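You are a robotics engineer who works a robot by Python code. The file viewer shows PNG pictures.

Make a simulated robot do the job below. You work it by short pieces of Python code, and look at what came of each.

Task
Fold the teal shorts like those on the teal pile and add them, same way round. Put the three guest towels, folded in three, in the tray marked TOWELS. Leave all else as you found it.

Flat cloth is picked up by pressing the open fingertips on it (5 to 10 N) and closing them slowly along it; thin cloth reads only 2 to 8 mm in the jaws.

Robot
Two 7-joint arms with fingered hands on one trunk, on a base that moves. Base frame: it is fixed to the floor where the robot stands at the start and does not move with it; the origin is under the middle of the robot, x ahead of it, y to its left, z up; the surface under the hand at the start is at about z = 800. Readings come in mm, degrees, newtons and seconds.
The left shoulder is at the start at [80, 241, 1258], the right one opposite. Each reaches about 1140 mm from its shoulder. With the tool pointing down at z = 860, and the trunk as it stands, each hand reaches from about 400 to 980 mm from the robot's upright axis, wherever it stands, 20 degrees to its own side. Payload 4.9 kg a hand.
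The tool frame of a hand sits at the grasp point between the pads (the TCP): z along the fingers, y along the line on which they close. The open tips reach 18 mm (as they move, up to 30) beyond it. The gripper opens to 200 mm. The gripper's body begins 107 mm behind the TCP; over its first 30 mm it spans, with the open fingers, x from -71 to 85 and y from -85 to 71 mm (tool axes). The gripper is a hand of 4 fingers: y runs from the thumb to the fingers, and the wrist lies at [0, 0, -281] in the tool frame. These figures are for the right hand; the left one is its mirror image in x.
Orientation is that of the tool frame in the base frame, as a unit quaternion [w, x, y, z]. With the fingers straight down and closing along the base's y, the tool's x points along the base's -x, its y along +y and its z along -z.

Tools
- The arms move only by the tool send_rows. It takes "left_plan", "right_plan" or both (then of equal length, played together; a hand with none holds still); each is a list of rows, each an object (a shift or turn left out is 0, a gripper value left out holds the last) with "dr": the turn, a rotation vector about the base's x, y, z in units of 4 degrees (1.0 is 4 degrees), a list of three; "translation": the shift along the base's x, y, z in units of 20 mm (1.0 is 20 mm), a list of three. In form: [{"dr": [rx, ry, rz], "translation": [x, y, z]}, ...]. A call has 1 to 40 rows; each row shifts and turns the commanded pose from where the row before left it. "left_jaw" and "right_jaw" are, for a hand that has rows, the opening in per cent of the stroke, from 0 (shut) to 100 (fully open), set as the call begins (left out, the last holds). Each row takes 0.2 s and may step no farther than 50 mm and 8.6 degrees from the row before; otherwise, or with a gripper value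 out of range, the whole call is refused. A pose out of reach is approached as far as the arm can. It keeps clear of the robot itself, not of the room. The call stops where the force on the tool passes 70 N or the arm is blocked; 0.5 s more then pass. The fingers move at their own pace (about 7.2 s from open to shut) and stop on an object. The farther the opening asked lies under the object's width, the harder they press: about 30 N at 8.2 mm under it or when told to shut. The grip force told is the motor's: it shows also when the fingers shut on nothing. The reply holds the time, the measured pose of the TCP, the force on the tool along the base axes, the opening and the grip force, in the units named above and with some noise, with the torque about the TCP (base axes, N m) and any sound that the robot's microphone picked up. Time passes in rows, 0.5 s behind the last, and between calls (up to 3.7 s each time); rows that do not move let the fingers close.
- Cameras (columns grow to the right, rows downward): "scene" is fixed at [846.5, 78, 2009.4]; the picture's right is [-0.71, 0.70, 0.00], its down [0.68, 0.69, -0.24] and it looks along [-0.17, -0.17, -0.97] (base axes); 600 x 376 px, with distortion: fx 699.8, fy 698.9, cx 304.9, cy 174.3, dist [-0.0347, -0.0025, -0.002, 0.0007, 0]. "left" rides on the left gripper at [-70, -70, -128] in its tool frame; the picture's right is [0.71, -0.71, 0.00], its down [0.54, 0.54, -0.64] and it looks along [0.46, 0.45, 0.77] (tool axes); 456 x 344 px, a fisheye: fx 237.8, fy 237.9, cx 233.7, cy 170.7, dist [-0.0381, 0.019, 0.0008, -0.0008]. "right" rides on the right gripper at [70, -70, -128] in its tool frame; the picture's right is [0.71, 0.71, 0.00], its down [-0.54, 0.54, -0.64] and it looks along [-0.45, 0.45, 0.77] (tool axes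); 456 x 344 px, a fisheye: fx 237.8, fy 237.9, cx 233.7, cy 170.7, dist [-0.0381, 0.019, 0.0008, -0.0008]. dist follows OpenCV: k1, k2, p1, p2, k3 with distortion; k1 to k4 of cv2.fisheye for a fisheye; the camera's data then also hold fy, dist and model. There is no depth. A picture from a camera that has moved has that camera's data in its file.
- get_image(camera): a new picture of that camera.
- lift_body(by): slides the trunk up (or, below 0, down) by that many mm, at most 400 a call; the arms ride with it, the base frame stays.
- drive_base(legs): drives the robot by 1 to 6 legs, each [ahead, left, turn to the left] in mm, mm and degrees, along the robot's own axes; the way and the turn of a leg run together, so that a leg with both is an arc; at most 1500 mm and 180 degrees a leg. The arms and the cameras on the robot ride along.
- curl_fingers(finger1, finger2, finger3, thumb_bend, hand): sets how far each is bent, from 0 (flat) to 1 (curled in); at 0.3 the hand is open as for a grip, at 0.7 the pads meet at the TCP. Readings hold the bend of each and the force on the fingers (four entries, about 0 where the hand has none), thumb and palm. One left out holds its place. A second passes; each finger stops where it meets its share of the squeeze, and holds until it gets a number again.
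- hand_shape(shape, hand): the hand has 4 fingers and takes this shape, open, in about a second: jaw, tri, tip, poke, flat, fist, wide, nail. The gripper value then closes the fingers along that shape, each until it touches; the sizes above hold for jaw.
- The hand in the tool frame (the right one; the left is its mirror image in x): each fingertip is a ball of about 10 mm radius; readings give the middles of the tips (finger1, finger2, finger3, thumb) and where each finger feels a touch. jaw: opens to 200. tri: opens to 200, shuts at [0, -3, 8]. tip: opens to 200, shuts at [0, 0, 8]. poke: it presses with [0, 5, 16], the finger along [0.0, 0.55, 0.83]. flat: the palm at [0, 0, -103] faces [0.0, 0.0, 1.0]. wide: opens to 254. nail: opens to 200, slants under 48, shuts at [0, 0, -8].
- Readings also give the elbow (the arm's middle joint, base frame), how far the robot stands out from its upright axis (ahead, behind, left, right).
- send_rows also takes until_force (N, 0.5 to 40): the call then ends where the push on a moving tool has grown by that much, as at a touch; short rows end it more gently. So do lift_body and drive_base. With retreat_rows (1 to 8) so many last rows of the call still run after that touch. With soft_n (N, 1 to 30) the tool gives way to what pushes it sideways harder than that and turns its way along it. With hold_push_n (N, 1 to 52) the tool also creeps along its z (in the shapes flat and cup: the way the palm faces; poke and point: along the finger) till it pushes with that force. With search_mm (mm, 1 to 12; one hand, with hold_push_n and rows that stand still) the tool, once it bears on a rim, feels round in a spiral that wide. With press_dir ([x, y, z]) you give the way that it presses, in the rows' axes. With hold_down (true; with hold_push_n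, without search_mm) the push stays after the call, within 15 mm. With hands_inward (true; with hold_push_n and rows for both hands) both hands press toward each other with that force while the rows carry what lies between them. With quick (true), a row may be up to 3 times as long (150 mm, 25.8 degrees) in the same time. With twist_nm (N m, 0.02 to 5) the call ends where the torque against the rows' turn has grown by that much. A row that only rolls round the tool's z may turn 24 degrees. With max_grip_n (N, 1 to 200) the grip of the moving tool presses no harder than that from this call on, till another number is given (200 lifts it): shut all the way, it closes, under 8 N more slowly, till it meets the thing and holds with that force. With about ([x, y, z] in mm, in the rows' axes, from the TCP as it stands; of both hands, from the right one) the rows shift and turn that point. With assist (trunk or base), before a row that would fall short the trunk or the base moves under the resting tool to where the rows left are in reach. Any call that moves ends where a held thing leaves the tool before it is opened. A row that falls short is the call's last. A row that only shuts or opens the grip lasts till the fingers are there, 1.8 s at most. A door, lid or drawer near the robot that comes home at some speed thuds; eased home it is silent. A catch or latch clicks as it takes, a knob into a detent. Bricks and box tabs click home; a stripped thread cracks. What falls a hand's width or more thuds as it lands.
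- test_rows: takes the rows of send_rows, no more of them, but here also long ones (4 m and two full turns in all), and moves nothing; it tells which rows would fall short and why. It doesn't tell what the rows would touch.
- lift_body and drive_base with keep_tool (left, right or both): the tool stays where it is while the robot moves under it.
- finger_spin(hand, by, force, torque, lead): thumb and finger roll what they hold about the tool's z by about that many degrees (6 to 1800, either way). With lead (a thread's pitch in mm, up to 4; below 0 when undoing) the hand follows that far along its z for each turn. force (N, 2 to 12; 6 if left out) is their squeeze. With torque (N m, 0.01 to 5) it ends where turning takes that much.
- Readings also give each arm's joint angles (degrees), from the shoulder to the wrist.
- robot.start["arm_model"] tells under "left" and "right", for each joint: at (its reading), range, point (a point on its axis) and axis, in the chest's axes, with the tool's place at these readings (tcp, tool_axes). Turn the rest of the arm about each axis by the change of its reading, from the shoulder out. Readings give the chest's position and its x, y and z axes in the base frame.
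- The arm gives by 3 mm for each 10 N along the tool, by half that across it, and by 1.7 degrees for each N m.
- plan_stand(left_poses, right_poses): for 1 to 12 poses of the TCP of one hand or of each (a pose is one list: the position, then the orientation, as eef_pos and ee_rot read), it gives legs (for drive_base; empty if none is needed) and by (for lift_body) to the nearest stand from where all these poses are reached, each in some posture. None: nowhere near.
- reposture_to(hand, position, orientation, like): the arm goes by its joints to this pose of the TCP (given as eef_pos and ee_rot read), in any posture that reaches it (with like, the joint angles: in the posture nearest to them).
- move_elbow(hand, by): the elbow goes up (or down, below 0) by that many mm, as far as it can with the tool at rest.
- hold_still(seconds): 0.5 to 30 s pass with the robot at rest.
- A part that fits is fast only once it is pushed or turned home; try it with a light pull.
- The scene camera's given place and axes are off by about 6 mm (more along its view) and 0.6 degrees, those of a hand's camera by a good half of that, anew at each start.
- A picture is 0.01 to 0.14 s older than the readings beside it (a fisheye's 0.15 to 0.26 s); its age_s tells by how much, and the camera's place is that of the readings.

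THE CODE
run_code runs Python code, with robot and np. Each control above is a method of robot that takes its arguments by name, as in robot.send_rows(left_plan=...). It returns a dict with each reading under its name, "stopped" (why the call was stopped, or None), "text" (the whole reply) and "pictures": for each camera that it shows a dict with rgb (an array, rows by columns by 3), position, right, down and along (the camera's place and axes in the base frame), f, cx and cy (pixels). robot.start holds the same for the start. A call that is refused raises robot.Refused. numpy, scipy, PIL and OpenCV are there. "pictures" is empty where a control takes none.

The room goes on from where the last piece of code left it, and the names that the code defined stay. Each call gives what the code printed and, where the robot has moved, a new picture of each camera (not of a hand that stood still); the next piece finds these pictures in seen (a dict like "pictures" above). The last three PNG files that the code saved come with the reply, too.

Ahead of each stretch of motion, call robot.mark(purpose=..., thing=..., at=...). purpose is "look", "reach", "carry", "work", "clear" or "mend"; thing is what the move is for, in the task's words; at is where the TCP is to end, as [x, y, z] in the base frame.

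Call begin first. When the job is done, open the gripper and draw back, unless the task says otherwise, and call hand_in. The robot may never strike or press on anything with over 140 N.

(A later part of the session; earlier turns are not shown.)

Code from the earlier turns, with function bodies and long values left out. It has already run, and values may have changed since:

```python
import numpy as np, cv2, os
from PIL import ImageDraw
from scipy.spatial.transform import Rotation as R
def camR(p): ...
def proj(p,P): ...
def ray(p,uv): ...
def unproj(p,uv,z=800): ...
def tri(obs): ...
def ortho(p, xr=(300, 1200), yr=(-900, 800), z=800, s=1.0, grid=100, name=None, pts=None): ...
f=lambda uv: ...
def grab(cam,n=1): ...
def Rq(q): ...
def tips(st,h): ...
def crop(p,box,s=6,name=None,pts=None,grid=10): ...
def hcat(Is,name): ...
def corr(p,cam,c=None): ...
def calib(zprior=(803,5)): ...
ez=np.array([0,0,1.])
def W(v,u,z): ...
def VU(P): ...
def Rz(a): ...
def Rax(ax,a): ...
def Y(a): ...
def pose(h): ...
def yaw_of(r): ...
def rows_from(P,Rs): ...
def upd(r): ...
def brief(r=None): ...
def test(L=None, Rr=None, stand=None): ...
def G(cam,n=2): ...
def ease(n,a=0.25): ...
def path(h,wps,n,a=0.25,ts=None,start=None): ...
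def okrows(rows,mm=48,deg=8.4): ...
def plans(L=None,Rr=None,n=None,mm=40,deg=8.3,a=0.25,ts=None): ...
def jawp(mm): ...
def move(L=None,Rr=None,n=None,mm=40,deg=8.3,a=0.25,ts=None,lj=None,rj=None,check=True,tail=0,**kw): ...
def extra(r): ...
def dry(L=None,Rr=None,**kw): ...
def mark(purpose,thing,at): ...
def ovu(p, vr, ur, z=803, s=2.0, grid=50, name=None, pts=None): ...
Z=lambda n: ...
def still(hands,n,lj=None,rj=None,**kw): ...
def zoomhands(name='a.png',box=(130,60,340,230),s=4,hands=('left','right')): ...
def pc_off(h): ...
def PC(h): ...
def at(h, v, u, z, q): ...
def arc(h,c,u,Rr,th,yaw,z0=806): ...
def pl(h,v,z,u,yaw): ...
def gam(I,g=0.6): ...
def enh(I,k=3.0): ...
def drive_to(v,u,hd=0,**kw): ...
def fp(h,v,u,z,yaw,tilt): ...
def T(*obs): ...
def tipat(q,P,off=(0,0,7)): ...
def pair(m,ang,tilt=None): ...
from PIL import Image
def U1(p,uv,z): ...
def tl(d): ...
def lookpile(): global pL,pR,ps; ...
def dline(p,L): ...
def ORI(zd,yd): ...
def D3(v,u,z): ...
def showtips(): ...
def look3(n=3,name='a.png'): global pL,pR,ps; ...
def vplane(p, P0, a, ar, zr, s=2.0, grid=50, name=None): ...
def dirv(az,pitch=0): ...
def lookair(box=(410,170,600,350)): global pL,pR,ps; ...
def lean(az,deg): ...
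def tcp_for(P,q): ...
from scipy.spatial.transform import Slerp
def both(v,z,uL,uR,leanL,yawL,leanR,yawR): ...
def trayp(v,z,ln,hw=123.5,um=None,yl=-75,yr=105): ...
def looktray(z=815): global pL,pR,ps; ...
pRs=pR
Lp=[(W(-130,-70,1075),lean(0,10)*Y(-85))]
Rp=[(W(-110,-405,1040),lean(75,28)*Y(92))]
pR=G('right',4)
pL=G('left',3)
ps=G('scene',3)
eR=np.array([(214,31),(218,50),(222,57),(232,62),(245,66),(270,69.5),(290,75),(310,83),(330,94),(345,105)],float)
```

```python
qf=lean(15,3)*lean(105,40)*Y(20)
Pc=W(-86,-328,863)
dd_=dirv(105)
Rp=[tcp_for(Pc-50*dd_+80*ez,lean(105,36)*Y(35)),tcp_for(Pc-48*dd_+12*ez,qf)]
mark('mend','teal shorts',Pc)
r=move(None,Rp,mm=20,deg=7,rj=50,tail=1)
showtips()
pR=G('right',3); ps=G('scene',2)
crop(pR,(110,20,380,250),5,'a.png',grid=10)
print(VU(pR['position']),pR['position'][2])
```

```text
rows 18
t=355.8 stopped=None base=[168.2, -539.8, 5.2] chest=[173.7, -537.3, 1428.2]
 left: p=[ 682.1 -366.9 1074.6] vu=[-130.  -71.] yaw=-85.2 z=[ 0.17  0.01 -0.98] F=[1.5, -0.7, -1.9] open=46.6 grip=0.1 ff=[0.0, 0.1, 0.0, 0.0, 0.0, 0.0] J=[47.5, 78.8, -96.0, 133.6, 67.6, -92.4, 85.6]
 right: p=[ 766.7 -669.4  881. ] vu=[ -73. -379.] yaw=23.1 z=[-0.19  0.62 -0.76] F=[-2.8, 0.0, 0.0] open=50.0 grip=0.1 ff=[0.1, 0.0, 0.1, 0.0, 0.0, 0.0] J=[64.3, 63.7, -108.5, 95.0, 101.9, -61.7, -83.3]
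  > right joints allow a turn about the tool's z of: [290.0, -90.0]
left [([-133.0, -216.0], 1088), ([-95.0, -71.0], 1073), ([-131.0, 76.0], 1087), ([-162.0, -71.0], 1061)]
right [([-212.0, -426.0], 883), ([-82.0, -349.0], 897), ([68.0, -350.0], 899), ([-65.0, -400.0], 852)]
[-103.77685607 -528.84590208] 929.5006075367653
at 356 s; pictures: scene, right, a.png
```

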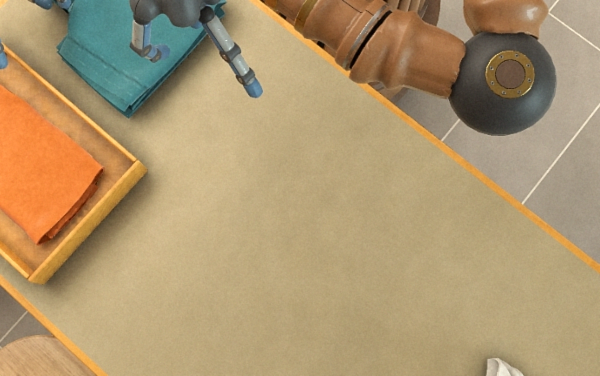

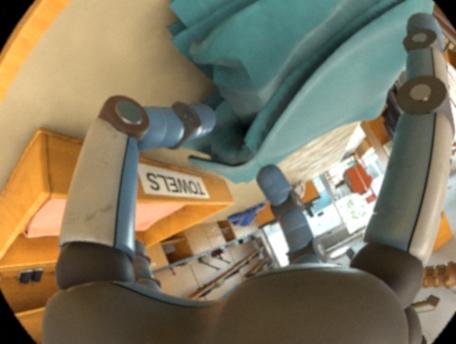

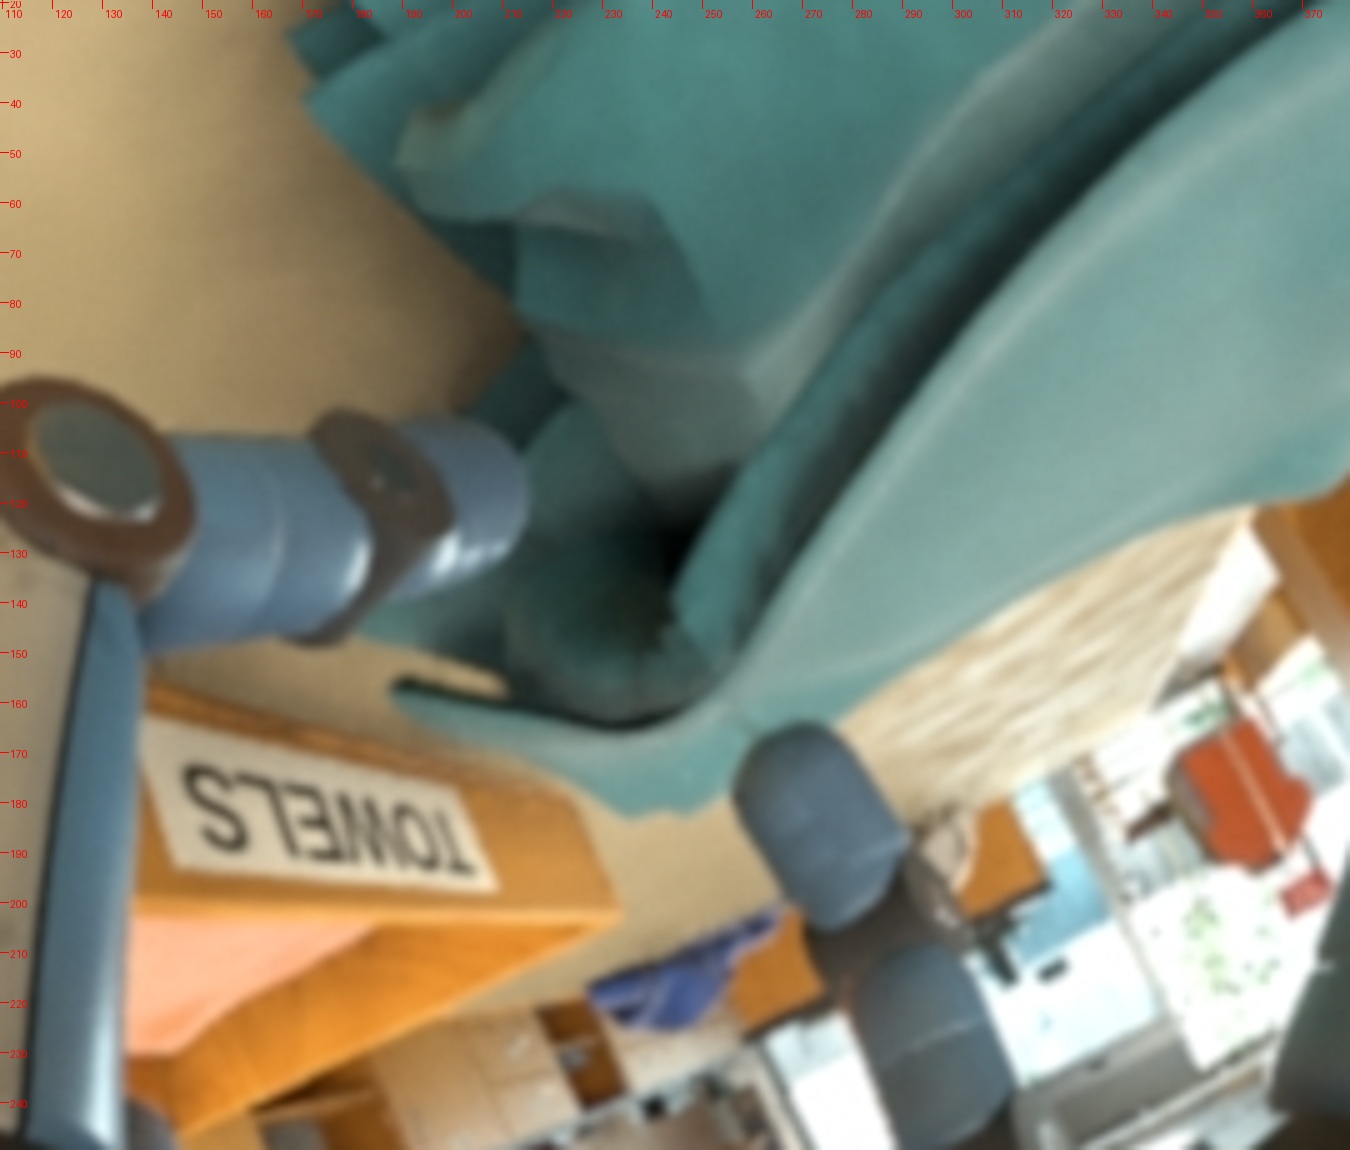

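```python
def upv(p,target,fov=70,size=(1100,800),name=None,pts=None):
    c=np.asarray(p['position'],float); fz=target-c; fz/=np.linalg.norm(fz)
    rx=np.cross(fz,ez); rx/=np.linalg.norm(rx); dy=np.cross(fz,rx)
    fl=size[0]/2/np.tan(np.radians(fov/2))
    X_,Y_=np.meshgrid(np.arange(size[0])-size[0]/2,np.arange(size[1])-size[1]/2)
    P=c+200*(fz+X_[...,None]/fl*rx+Y_[...,None]/fl*dy)
    uv=proj(p,P).astype(np.float32)
    I=Image.fromarray(cv2.remap(p['rgb'],uv[...,0],uv[...,1],cv2.INTER_CUBIC))
    if pts is not None:
        D=ImageDraw.Draw(I)
        for k,Q in enumerate(pts):
            d_=Q-c; x=size[0]/2+fl*(d_@rx)/(d_@fz); y=size[1]/2+fl*(d_@dy)/(d_@fz); D.ellipse([x-4,y-4,x+4,y+4],outline=(255,0,255)); D.text((x+5,y-5),str(k),fill=(255,0,255))
    if name: I.save(name)
    return I
def bright(I,g=0.65): return Image.fromarray((255*(np.asarray(I)/255.)**g).astype(np.uint8))
I=upv(pR,W(-90,-350,850),75,(1500,1000),pts=[W(-16,-324,833),W(-46,-318,860),W(-69,-334,875),W(-100,-353,867),W(-81,-355,865),W(-86,-328,863)])
bright(I,0.75).save('a.png')
```

```text
at 356 s; pictures: a.png
```

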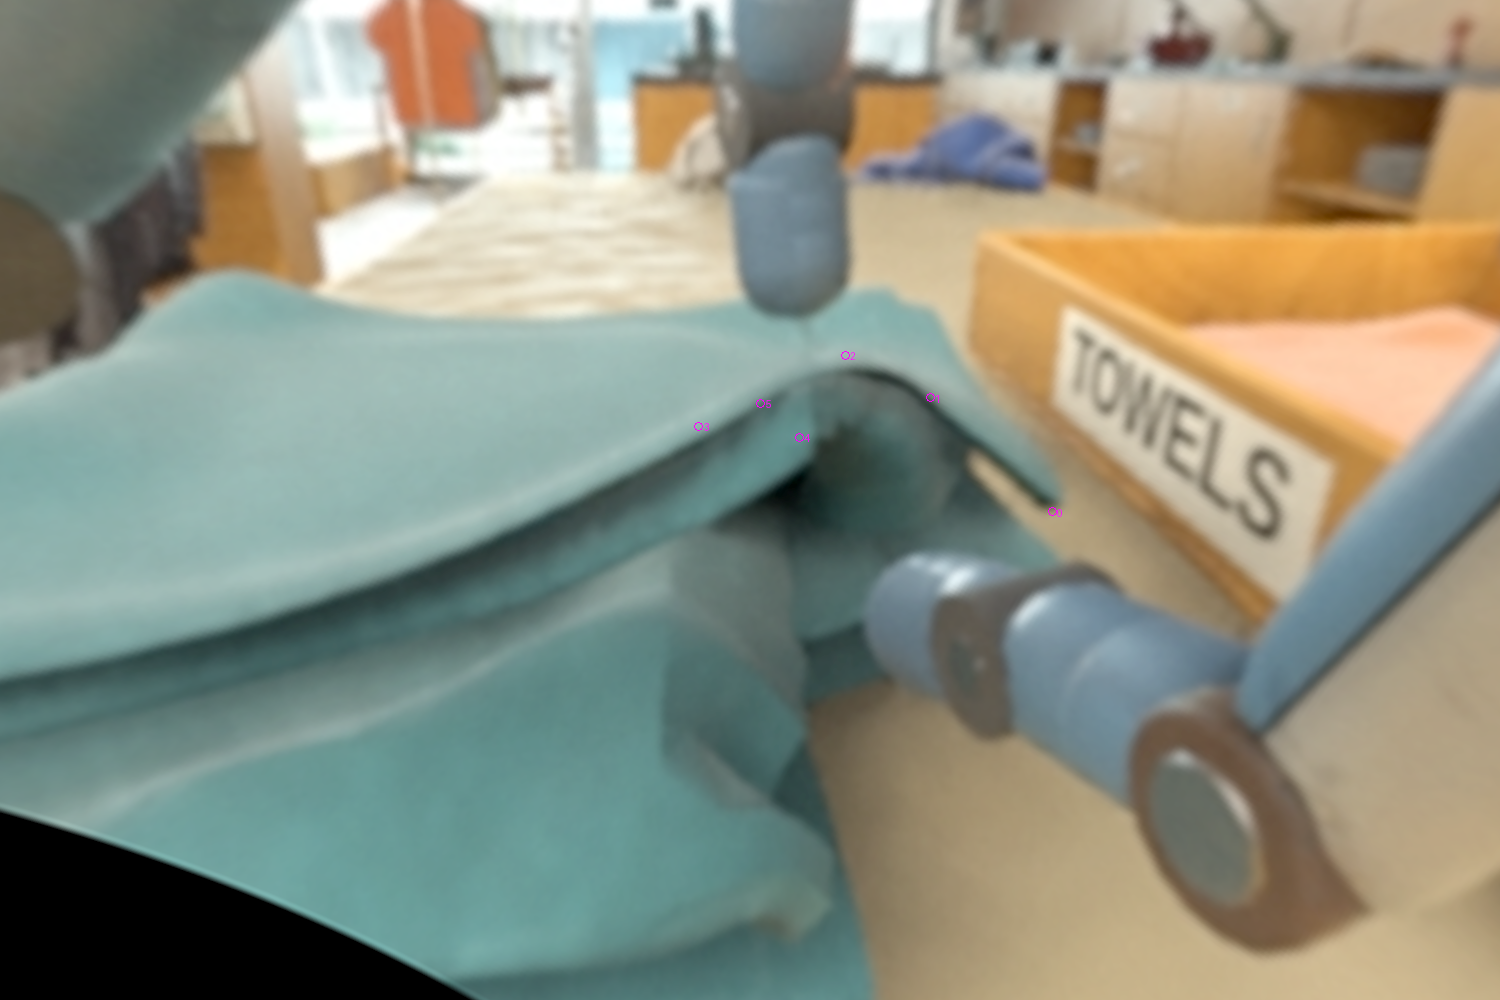

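```python
qf=lean(15,6)*lean(105,42)*Y(20)
Pc=W(-70,-317,867)
r=move(None,[tcp_for(W(-68,-350,870),qf),tcp_for(Pc,qf)],mm=10,tail=1)
showtips()
pR=G('right',2); I1=bright(upv(pR,W(-75,-330,855),80,(900,700)),0.75)
mark('mend','teal shorts',Pc)
still(['right'],10,rj=0)
showtips()
pR=G('right',2); I2=bright(upv(pR,W(-75,-330,855),80,(900,700)),0.75)
hcat([I1,I2],'a.png')
```

```text
rows 9
t=357.9 stopped=None base=[168.2, -539.8, 5.2] chest=[173.6, -537.1, 1428.3]
 left: p=[ 682.  -366.7 1074.6] vu=[-130.  -70.] yaw=-85.2 z=[ 0.17  0.01 -0.98] F=[1.4, -0.8, -1.9] open=46.6 grip=0.0 ff=[0.0, 0.0, 0.1, 0.0, 0.0, 0.1] J=[47.5, 78.8, -96.0, 133.6, 67.6, -92.4, 85.6]
 right: p=[ 765.1 -612.2  872.5] vu=[ -69. -322.] yaw=25.2 z=[-0.16  0.66 -0.74] F=[-1.6, -0.7, -0.2] open=50.0 grip=0.1 ff=[0.0, 0.0, 0.1, 0.0, 0.1, 0.0] J=[61.4, 60.7, -108.6, 95.8, 99.2, -57.2, -81.2]
  > right joints allow a turn about the tool's z of: [290.0, -90.0]
left [([-133.0, -216.0], 1088), ([-95.0, -70.0], 1073), ([-131.0, 76.0], 1087), ([-162.0, -70.0], 1061)]
right [([-209.0, -368.0], 868), ([-79.0, -292.0], 890), ([71.0, -295.0], 897), ([-61.0, -342.0], 843)]
t=362.0 stopped=None base=[168.2, -539.8, 5.2] chest=[173.6, -537.1, 1428.3]
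 left: p=[ 682.  -366.7 1074.6] vu=[-130.  -70.] yaw=-85.2 z=[ 0.17  0.01 -0.98] F=[1.4, -1.2, -1.8] open=46.6 grip=0.2 ff=[0.0, 0.1, 0.0, 0.0, 0.0, 0.0] J=[47.5, 78.8, -96.0, 133.6, 67.6, -92.4, 85.6]
 right: p=[ 765.1 -612.4  872.6] vu=[ -69. -322.] yaw=25.2 z=[-0.16  0.66 -0.74] F=[-1.5, -1.0, -0.3] open=0.0 grip=29.8 ff=[0.0, 0.0, 0.1, 0.0, 0.0, 0.0] J=[61.4, 60.7, -108.6, 95.7, 99.2, -57.2, -81.2]
  > right joints allow a turn about the tool's z of: [290.0, -90.0]
left [([-133.0, -216.0], 1088), ([-95.0, -70.0], 1073), ([-131.0, 76.0], 1087), ([-162.0, -70.0], 1061)]
right [([-182.0, -348.0], 857), ([-73.0, -307.0], 874), ([41.0, -289.0], 879), ([-67.0, -323.0], 859)]
at 363 s; pictures: scene, right, a.png
```

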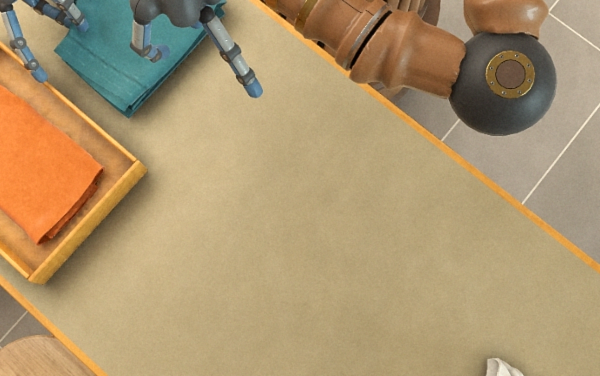

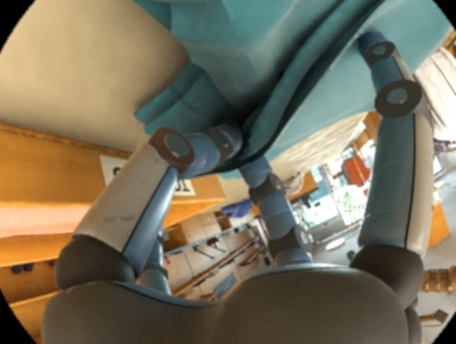

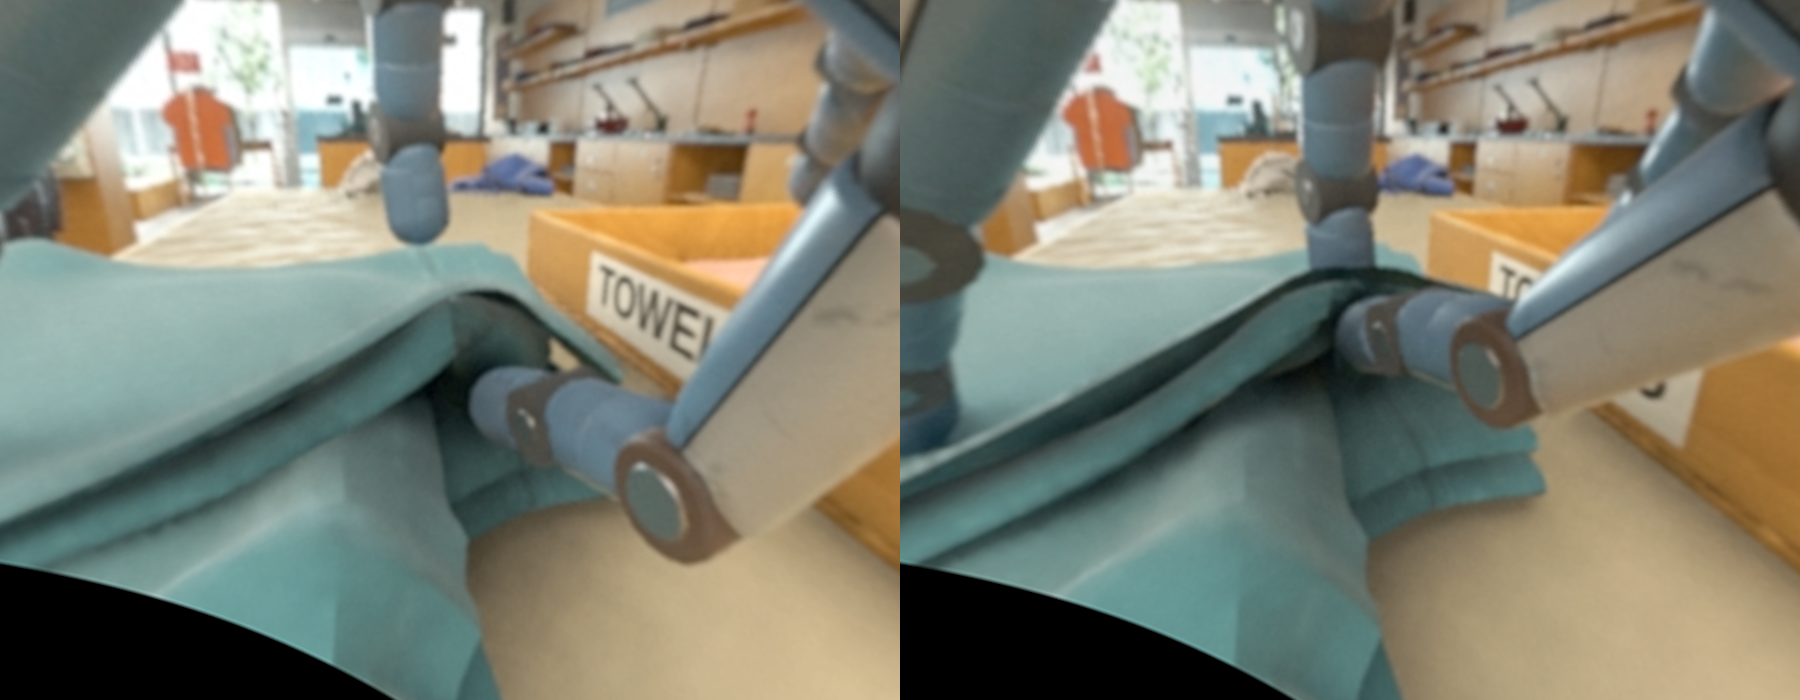

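```python
r=move(None,[tcp_for(W(-74,-312,895),qf),tcp_for(W(-82,-303,918),qf)],mm=10,tail=2)
def sideR(tg=(-75,-320,865),fov=85,name='a.png'):
    global pR,ps,pL
    pR=G('right',3); ps=G('scene',2); pL=G('left',2)
    bright(upv(pR,W(*tg),fov,(1300,950)),0.7).save(name)
sideR()
hcat([crop(ps,(30,0,170,130),7,grid=0),crop(pL,(70,0,250,100),6,grid=0)],'b.png')
```

```text
rows 9
t=365.3 stopped=None base=[168.2, -539.8, 5.2] chest=[173.7, -537.1, 1429.0]
 left: p=[ 682.1 -366.7 1074.6] vu=[-130.  -70.] yaw=-85.2 z=[ 0.17  0.01 -0.98] F=[1.6, -1.0, -2.0] open=46.6 grip=0.0 ff=[0.0, 0.0, 0.0, 0.1, 0.1, 0.0] J=[47.5, 78.8, -96.1, 133.6, 67.5, -92.3, 85.6]
 right: p=[ 751.6 -599.3  924.3] vu=[ -81. -308.] yaw=25.2 z=[-0.16  0.66 -0.74] F=[-1.6, -0.7, 0.7] open=0.0 grip=30.6 ff=[0.0, 0.1, 0.0, 0.0, 0.0, 0.0] J=[62.2, 63.9, -107.4, 103.1, 98.6, -57.3, -74.3]
  > right joints allow a turn about the tool's z of: [280.0, -90.0]
at 366 s; pictures: scene, right, a.png
```

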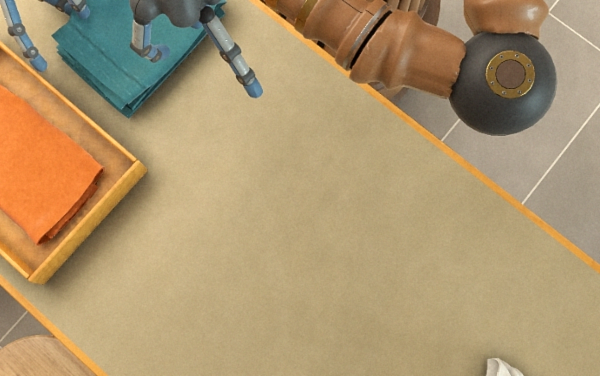

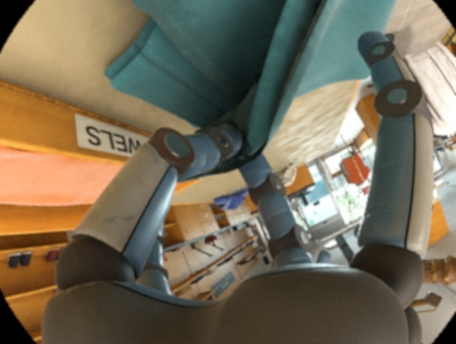

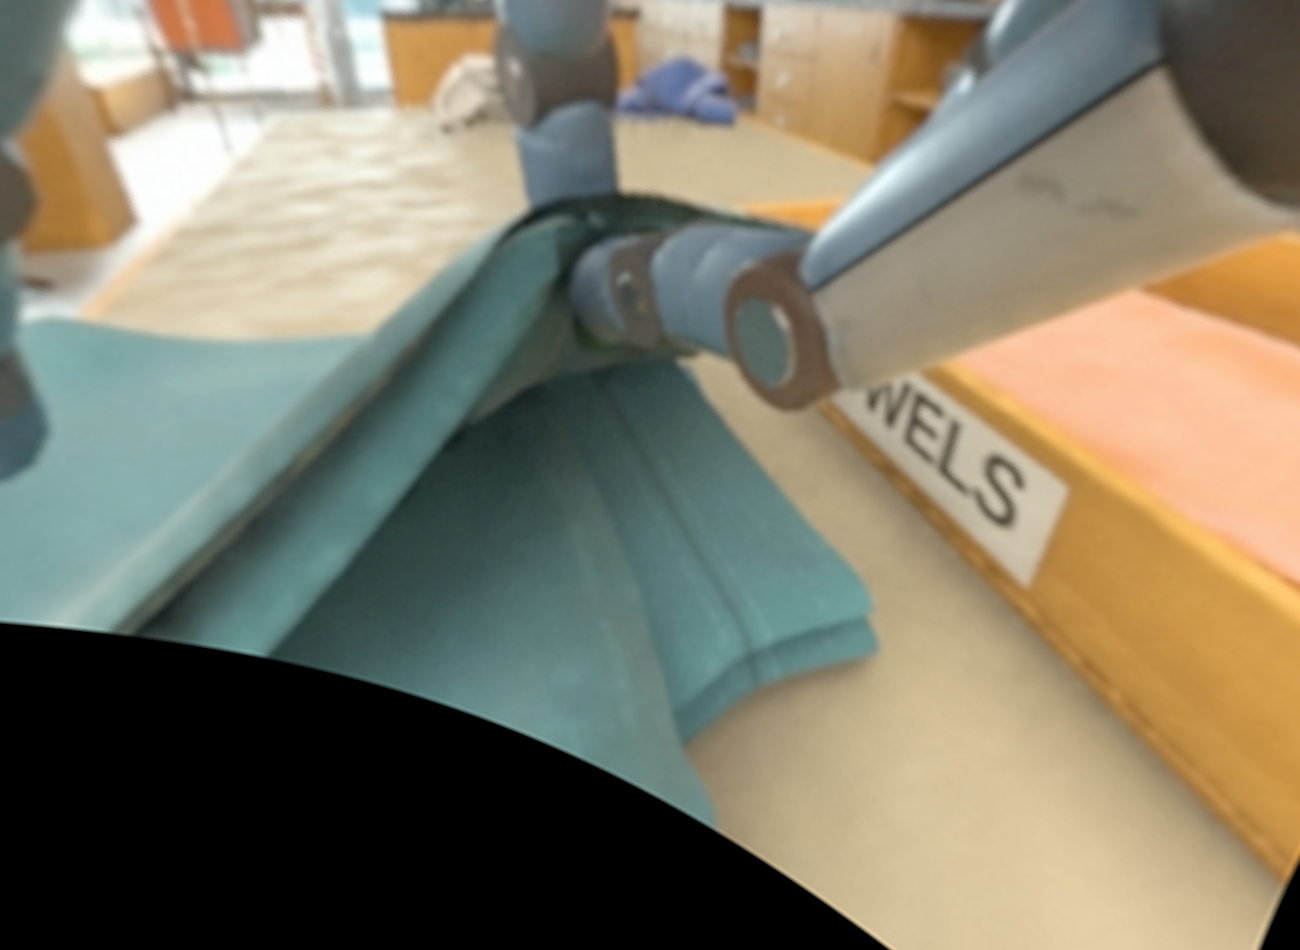

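```python
hcat([crop(ps,(30,0,170,130),7,grid=0),crop(pL,(70,0,250,100),5,grid=0)],'c.png')
bright(crop(pR,(90,0,400,200),5,grid=0),0.75).save('d.png')
```

```text
at 366 s; pictures: c.png, d.png
```

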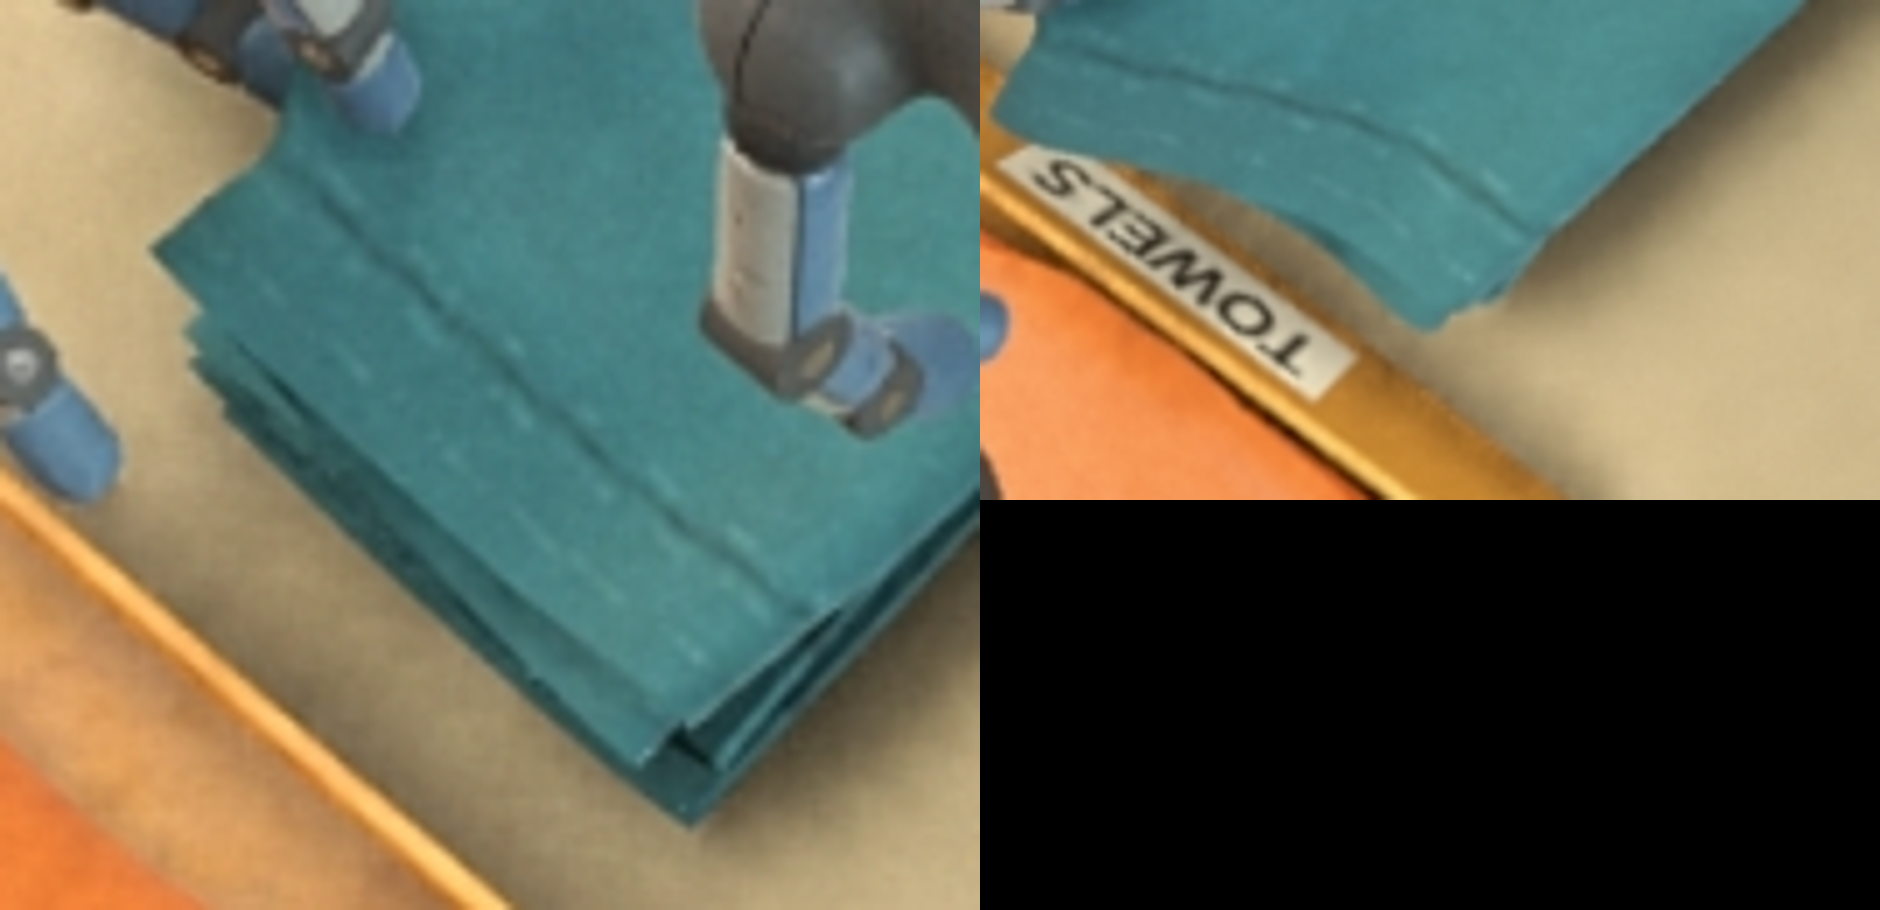

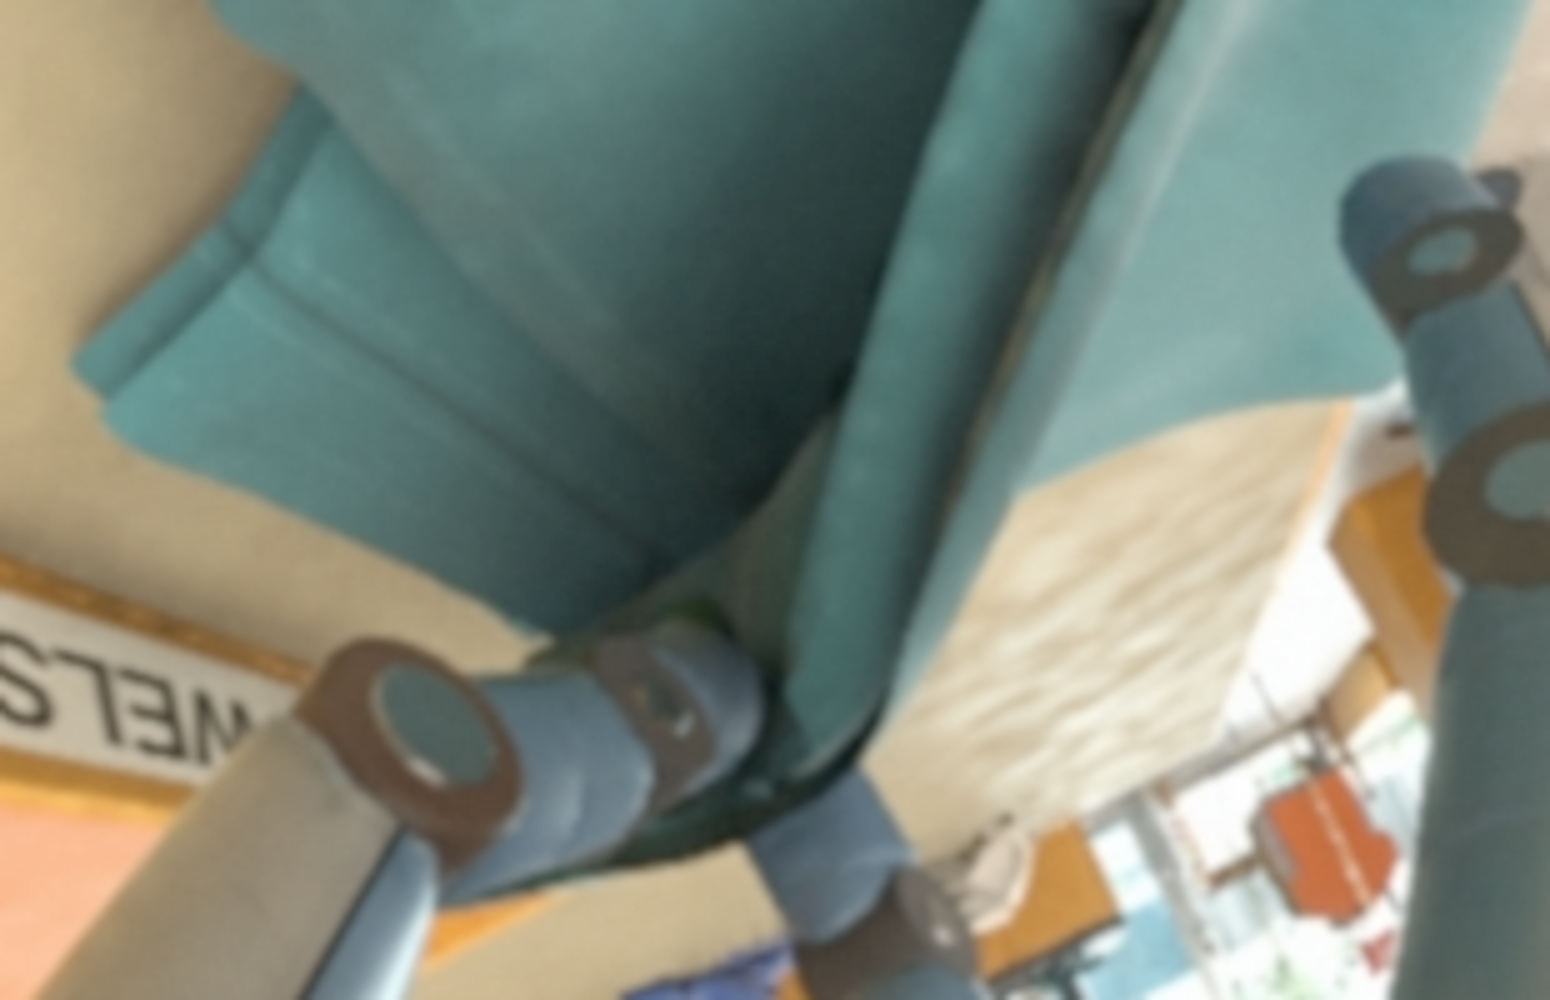

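```python
mark('mend','teal shorts',W(0,-322,865))
r=move(None,[tcp_for(W(-72,-315,885),qf),tcp_for(W(-66,-319,868),qf)],mm=12)
still(['right'],4,rj=28)
showtips()
r=move(None,[tcp_for(W(-50,-312,862),qf),tcp_for(W(-28,-307,858),qf)],mm=7,tail=1)
showtips()
sideR((-50,-320,850))
crop(ps,(30,0,170,130),7,'c.png',grid=0)
```

```text
rows 6
t=367.2 stopped=None base=[168.2, -539.8, 5.2] chest=[173.7, -537.1, 1429.1]
 left: p=[ 682.  -366.7 1074.6] vu=[-130.  -70.] yaw=-85.2 z=[ 0.17  0.01 -0.98] F=[1.5, -0.8, -1.7] open=46.6 grip=0.0 ff=[0.1, 0.0, 0.0, 0.1, 0.1, 0.0] J=[47.5, 78.8, -96.1, 133.6, 67.5, -92.3, 85.6]
 right: p=[ 769.3 -614.   873.9] vu=[ -65. -324.] yaw=25.1 z=[-0.16  0.65 -0.74] F=[-2.9, -0.7, -0.3] open=0.0 grip=30.0 ff=[0.0, 0.0, 0.0, 0.1, 0.1, 0.0] J=[60.8, 61.0, -108.2, 95.2, 99.3, -57.6, -81.1]
  > right joints allow a turn about the tool's z of: [290.0, -90.0]
t=368.8 stopped=None base=[168.2, -539.8, 5.2] chest=[173.7, -537.1, 1429.0]
 left: p=[ 682.  -366.7 1074.6] vu=[-130.  -70.] yaw=-85.2 z=[ 0.17  0.01 -0.98] F=[1.7, -1.0, -1.7] open=46.6 grip=0.1 ff=[0.0, 0.0, 0.0, 0.1, 0.1, 0.0] J=[47.5, 78.8, -96.1, 133.6, 67.5, -92.3, 85.6]
 right: p=[ 769.1 -614.2  873.9] vu=[ -65. -325.] yaw=24.9 z=[-0.16  0.65 -0.74] F=[-2.4, -0.7, -0.2] open=27.8 grip=0.1 ff=[0.0, 0.0, 0.0, 0.1, 0.0, 0.0] J=[60.9, 61.0, -108.2, 95.3, 99.2, -57.6, -81.0]
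  > right joints allow a turn about the tool's z of: [290.0, -90.0]
left [([-133.0, -216.0], 1088), ([-95.0, -70.0], 1073), ([-131.0, 76.0], 1087), ([-162.0, -70.0], 1061)]
right [([-203.0, -369.0], 869), ([-72.0, -303.0], 884), ([77.0, -296.0], 897), ([-60.0, -337.0], 852)]
rows 9
t=370.9 stopped=None base=[168.2, -539.8, 5.2] chest=[173.9, -536.9, 1428.6]
 left: p=[ 682.  -366.6 1074.6] vu=[-130.  -70.] yaw=-85.2 z=[ 0.17  0.01 -0.98] F=[1.8, -0.8, -2.0] open=46.6 grip=0.0 ff=[0.0, 0.2, 0.0, 0.0, 0.1, 0.0] J=[47.5, 78.8, -96.1, 133.7, 67.5, -92.4, 85.7]
 right: p=[ 806.1 -597.9  864.3] vu=[ -27. -312.] yaw=25.7 z=[-0.16  0.66 -0.74] F=[-2.4, -0.1, 0.0] open=27.8 grip=0.2 ff=[0.1, 0.0, 0.0, 0.1, 0.1, 0.1] J=[55.5, 59.7, -104.9, 87.9, 101.6, -58.2, -84.6]
  > right joints allow a turn about the tool's z of: [290.0, -80.0]
left [([-133.0, -216.0], 1088), ([-95.0, -70.0], 1073), ([-131.0, 76.0], 1086), ([-162.0, -70.0], 1061)]
right [([-165.0, -357.0], 857), ([-34.0, -290.0], 874), ([115.0, -283.0], 889), ([-22.0, -323.0], 842)]
at 371 s; pictures: scene, right, a.png, c.png
```

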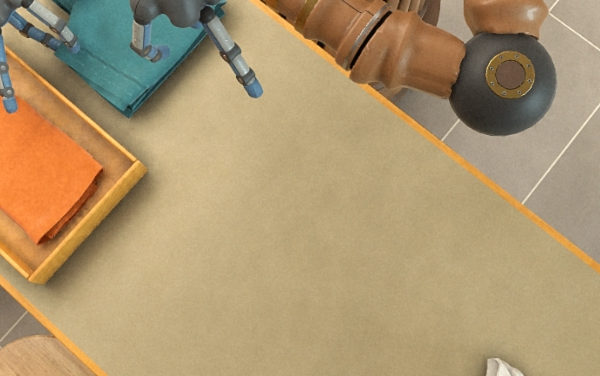

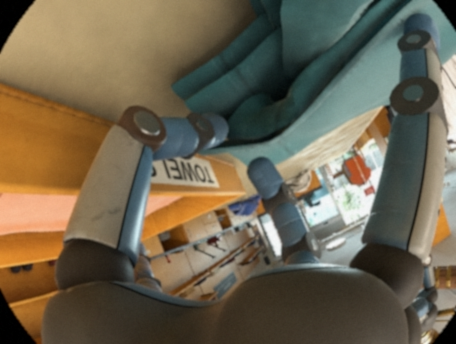

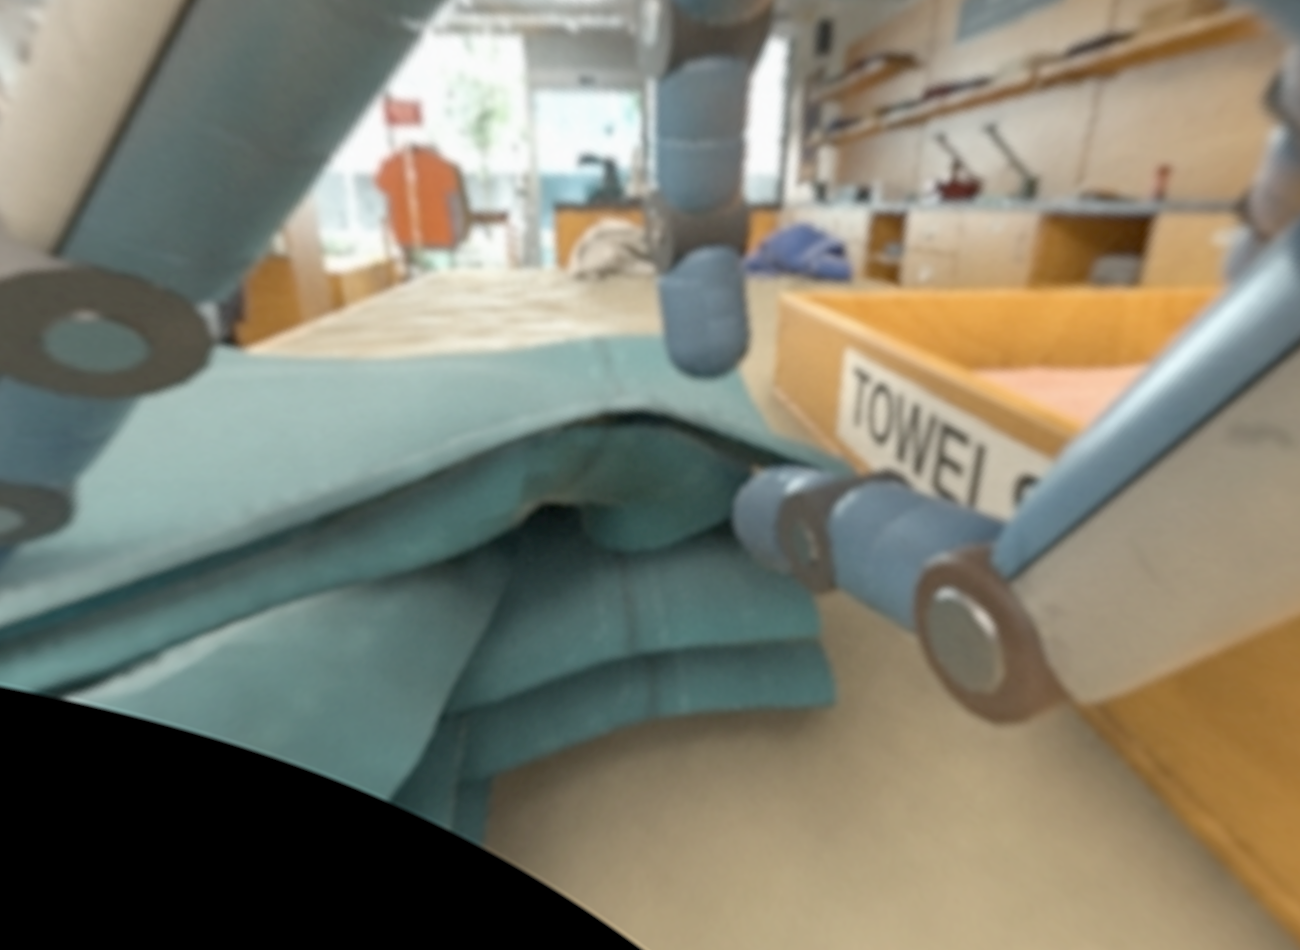

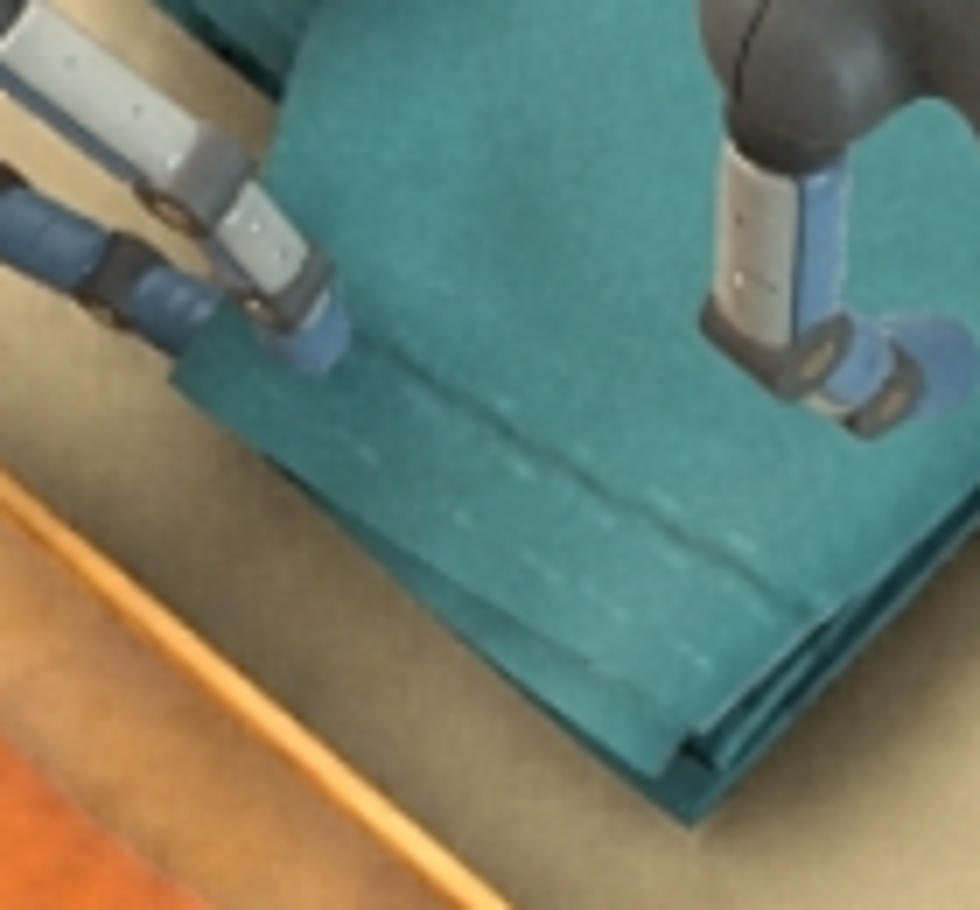

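```python
def upray(p,target,fov,size,xy,z):
    c=np.asarray(p['position'],float); fz=target-c; fz/=np.linalg.norm(fz)
    rx=np.cross(fz,ez); rx/=np.linalg.norm(rx); dy=np.cross(fz,rx)
    fl=size[0]/2/np.tan(np.radians(fov/2)); d_=fz+(xy[0]-size[0]/2)/fl*rx+(xy[1]-size[1]/2)/fl*dy
    return c+d_*(z-c[2])/d_[2]
tg=W(-50,-320,850)
for nm,xy,zs in [('ear bottom',(640,548),(826,832)),('ear left',(583,525),(826,835)),('ear right',(735,520),(826,835)),('crest',(545,503),(845,852,860)),('top crest',(620,412),(860,868,875)),('hem',(505,575),(826,835)),('hem2',(440,720),(826,835)),('pile seam end',(632,655),(824,)),('pile corner',(820,638),(824,))]:
    print(nm,[(z,VU(upray(pR,tg,85,(1300,950),xy,z)).round().tolist()) for z in zs])
print(VU(pR['position']),pR['position'][2])
pR=G('right',6)
bright(upv(pR,W(-55,-315,845),40,(1300,900)),0.55).save('a.png')
```

```text
ear bottom [(826, [-52.0, -307.0]), (832, [-52.0, -319.0])]
ear left [(826, [-66.0, -292.0]), (835, [-65.0, -312.0])]
ear right [(826, [-25.0, -292.0]), (835, [-29.0, -312.0])]
crest [(845, [-73.0, -322.0]), (852, [-71.0, -339.0]), (860, [-70.0, -358.0])]
top crest [(860, [-56.0, -305.0]), (868, [-57.0, -334.0]), (875, [-57.0, -359.0])]
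hem [(826, [-83.0, -318.0]), (835, [-80.0, -335.0])]
hem2 [(826, [-88.0, -367.0]), (835, [-85.0, -378.0])]
pile seam end [(824, [-56.0, -348.0])]
pile corner [(824, [-18.0, -345.0])]
[ -60.38629297 -463.0735477 ] 904.131174139159
at 371 s; pictures: a.png
```

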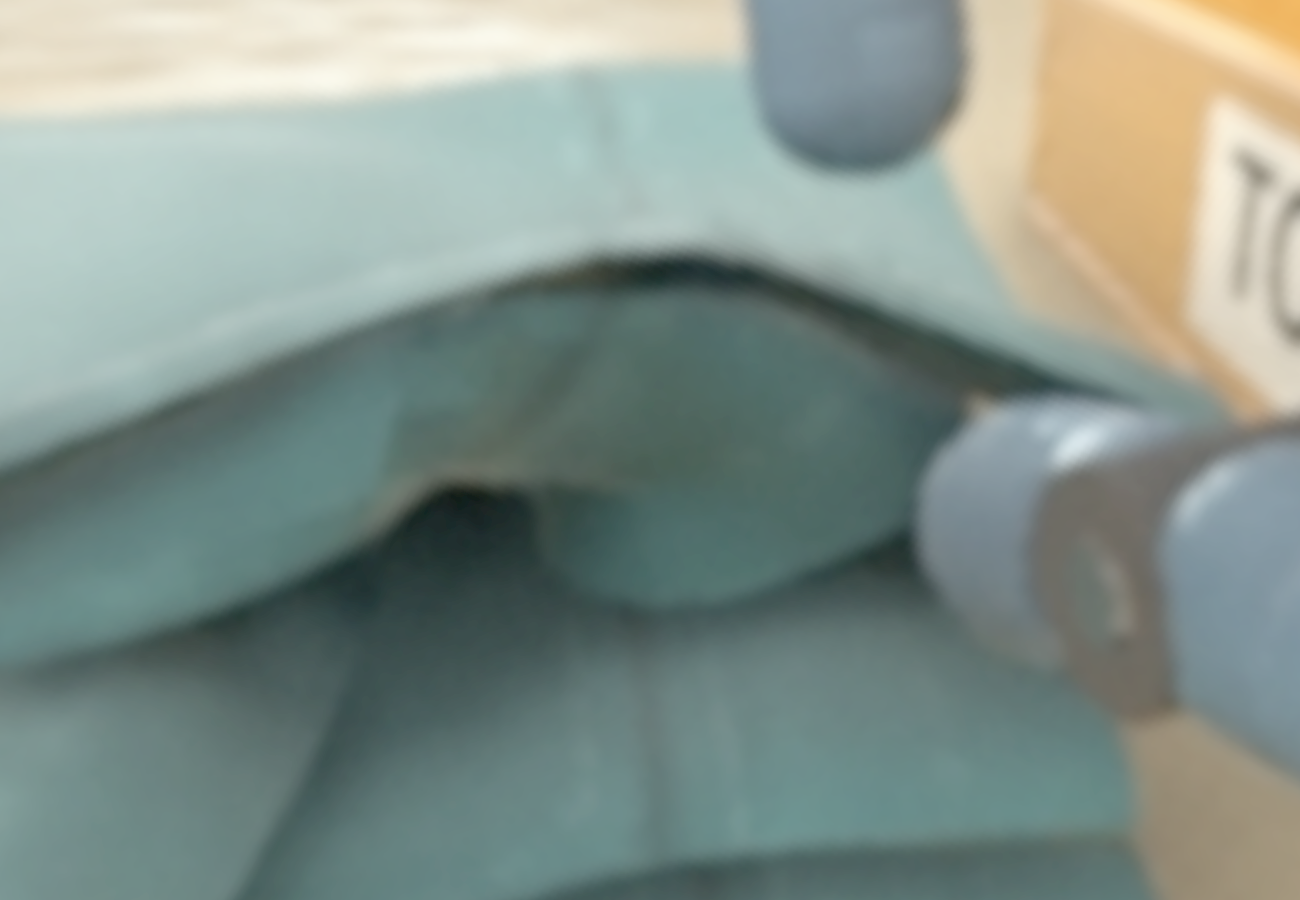

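```python
qg=lean(-28,3)*lean(62,37)*Y(-23)
def lowtip(v,u,z,q,op=28): return (W(v,u,z)-q.apply([0,-(op+20)/2,8]),q)
qm=Slerp([0,1],R.concatenate([qf,qg]))
Rp=[lowtip(-28,-355,846,qf),lowtip(-55,-375,850,qm(0.6)),lowtip(-73,-362,844,qg),lowtip(-72,-335,840,qg),lowtip(-63,-308,839,qg),lowtip(-52,-289,838,qg)]
mark('mend','teal shorts',Rp[-1][0])
r=move(None,Rp,mm=10,deg=6,tail=1)
showtips()
sideR((-50,-305,850),80)
crop(ps,(30,0,170,130),7,'c.png',grid=0)
```

```text
rows 33
t=377.5 stopped=None base=[168.2, -539.8, 5.2] chest=[172.5, -537.1, 1429.1]
 left: p=[ 681.8 -366.7 1074.6] vu=[-130.  -70.] yaw=-85.2 z=[ 0.17  0.01 -0.98] F=[1.3, -0.9, -2.0] open=46.6 grip=0.1 ff=[0.0, 0.1, 0.0, 0.0, 0.1, 0.0] J=[47.5, 78.8, -96.2, 133.5, 67.5, -92.3, 85.5]
 right: p=[ 782.7 -565.2  860.3] vu=[ -47. -277.] yaw=-20.7 z=[ 0.27  0.54 -0.8 ] F=[-2.8, -3.6, 6.8] open=29.2 grip=0.0 ff=[0.0, 0.0, 0.0, 0.0, 6.8, 0.1] J=[65.6, 53.0, -113.1, 110.8, 50.4, -48.6, -9.7]
  > right joints allow a turn about the tool's z of: [270.0, -270.0]
left [([-133.0, -216.0], 1088), ([-95.0, -70.0], 1073), ([-131.0, 76.0], 1087), ([-162.0, -70.0], 1061)]
right [([-179.0, -215.0], 863), ([-37.0, -256.0], 868), ([78.0, -353.0], 877), ([-54.0, -290.0], 841)]
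at 378 s; pictures: scene, right, a.png, c.png
```

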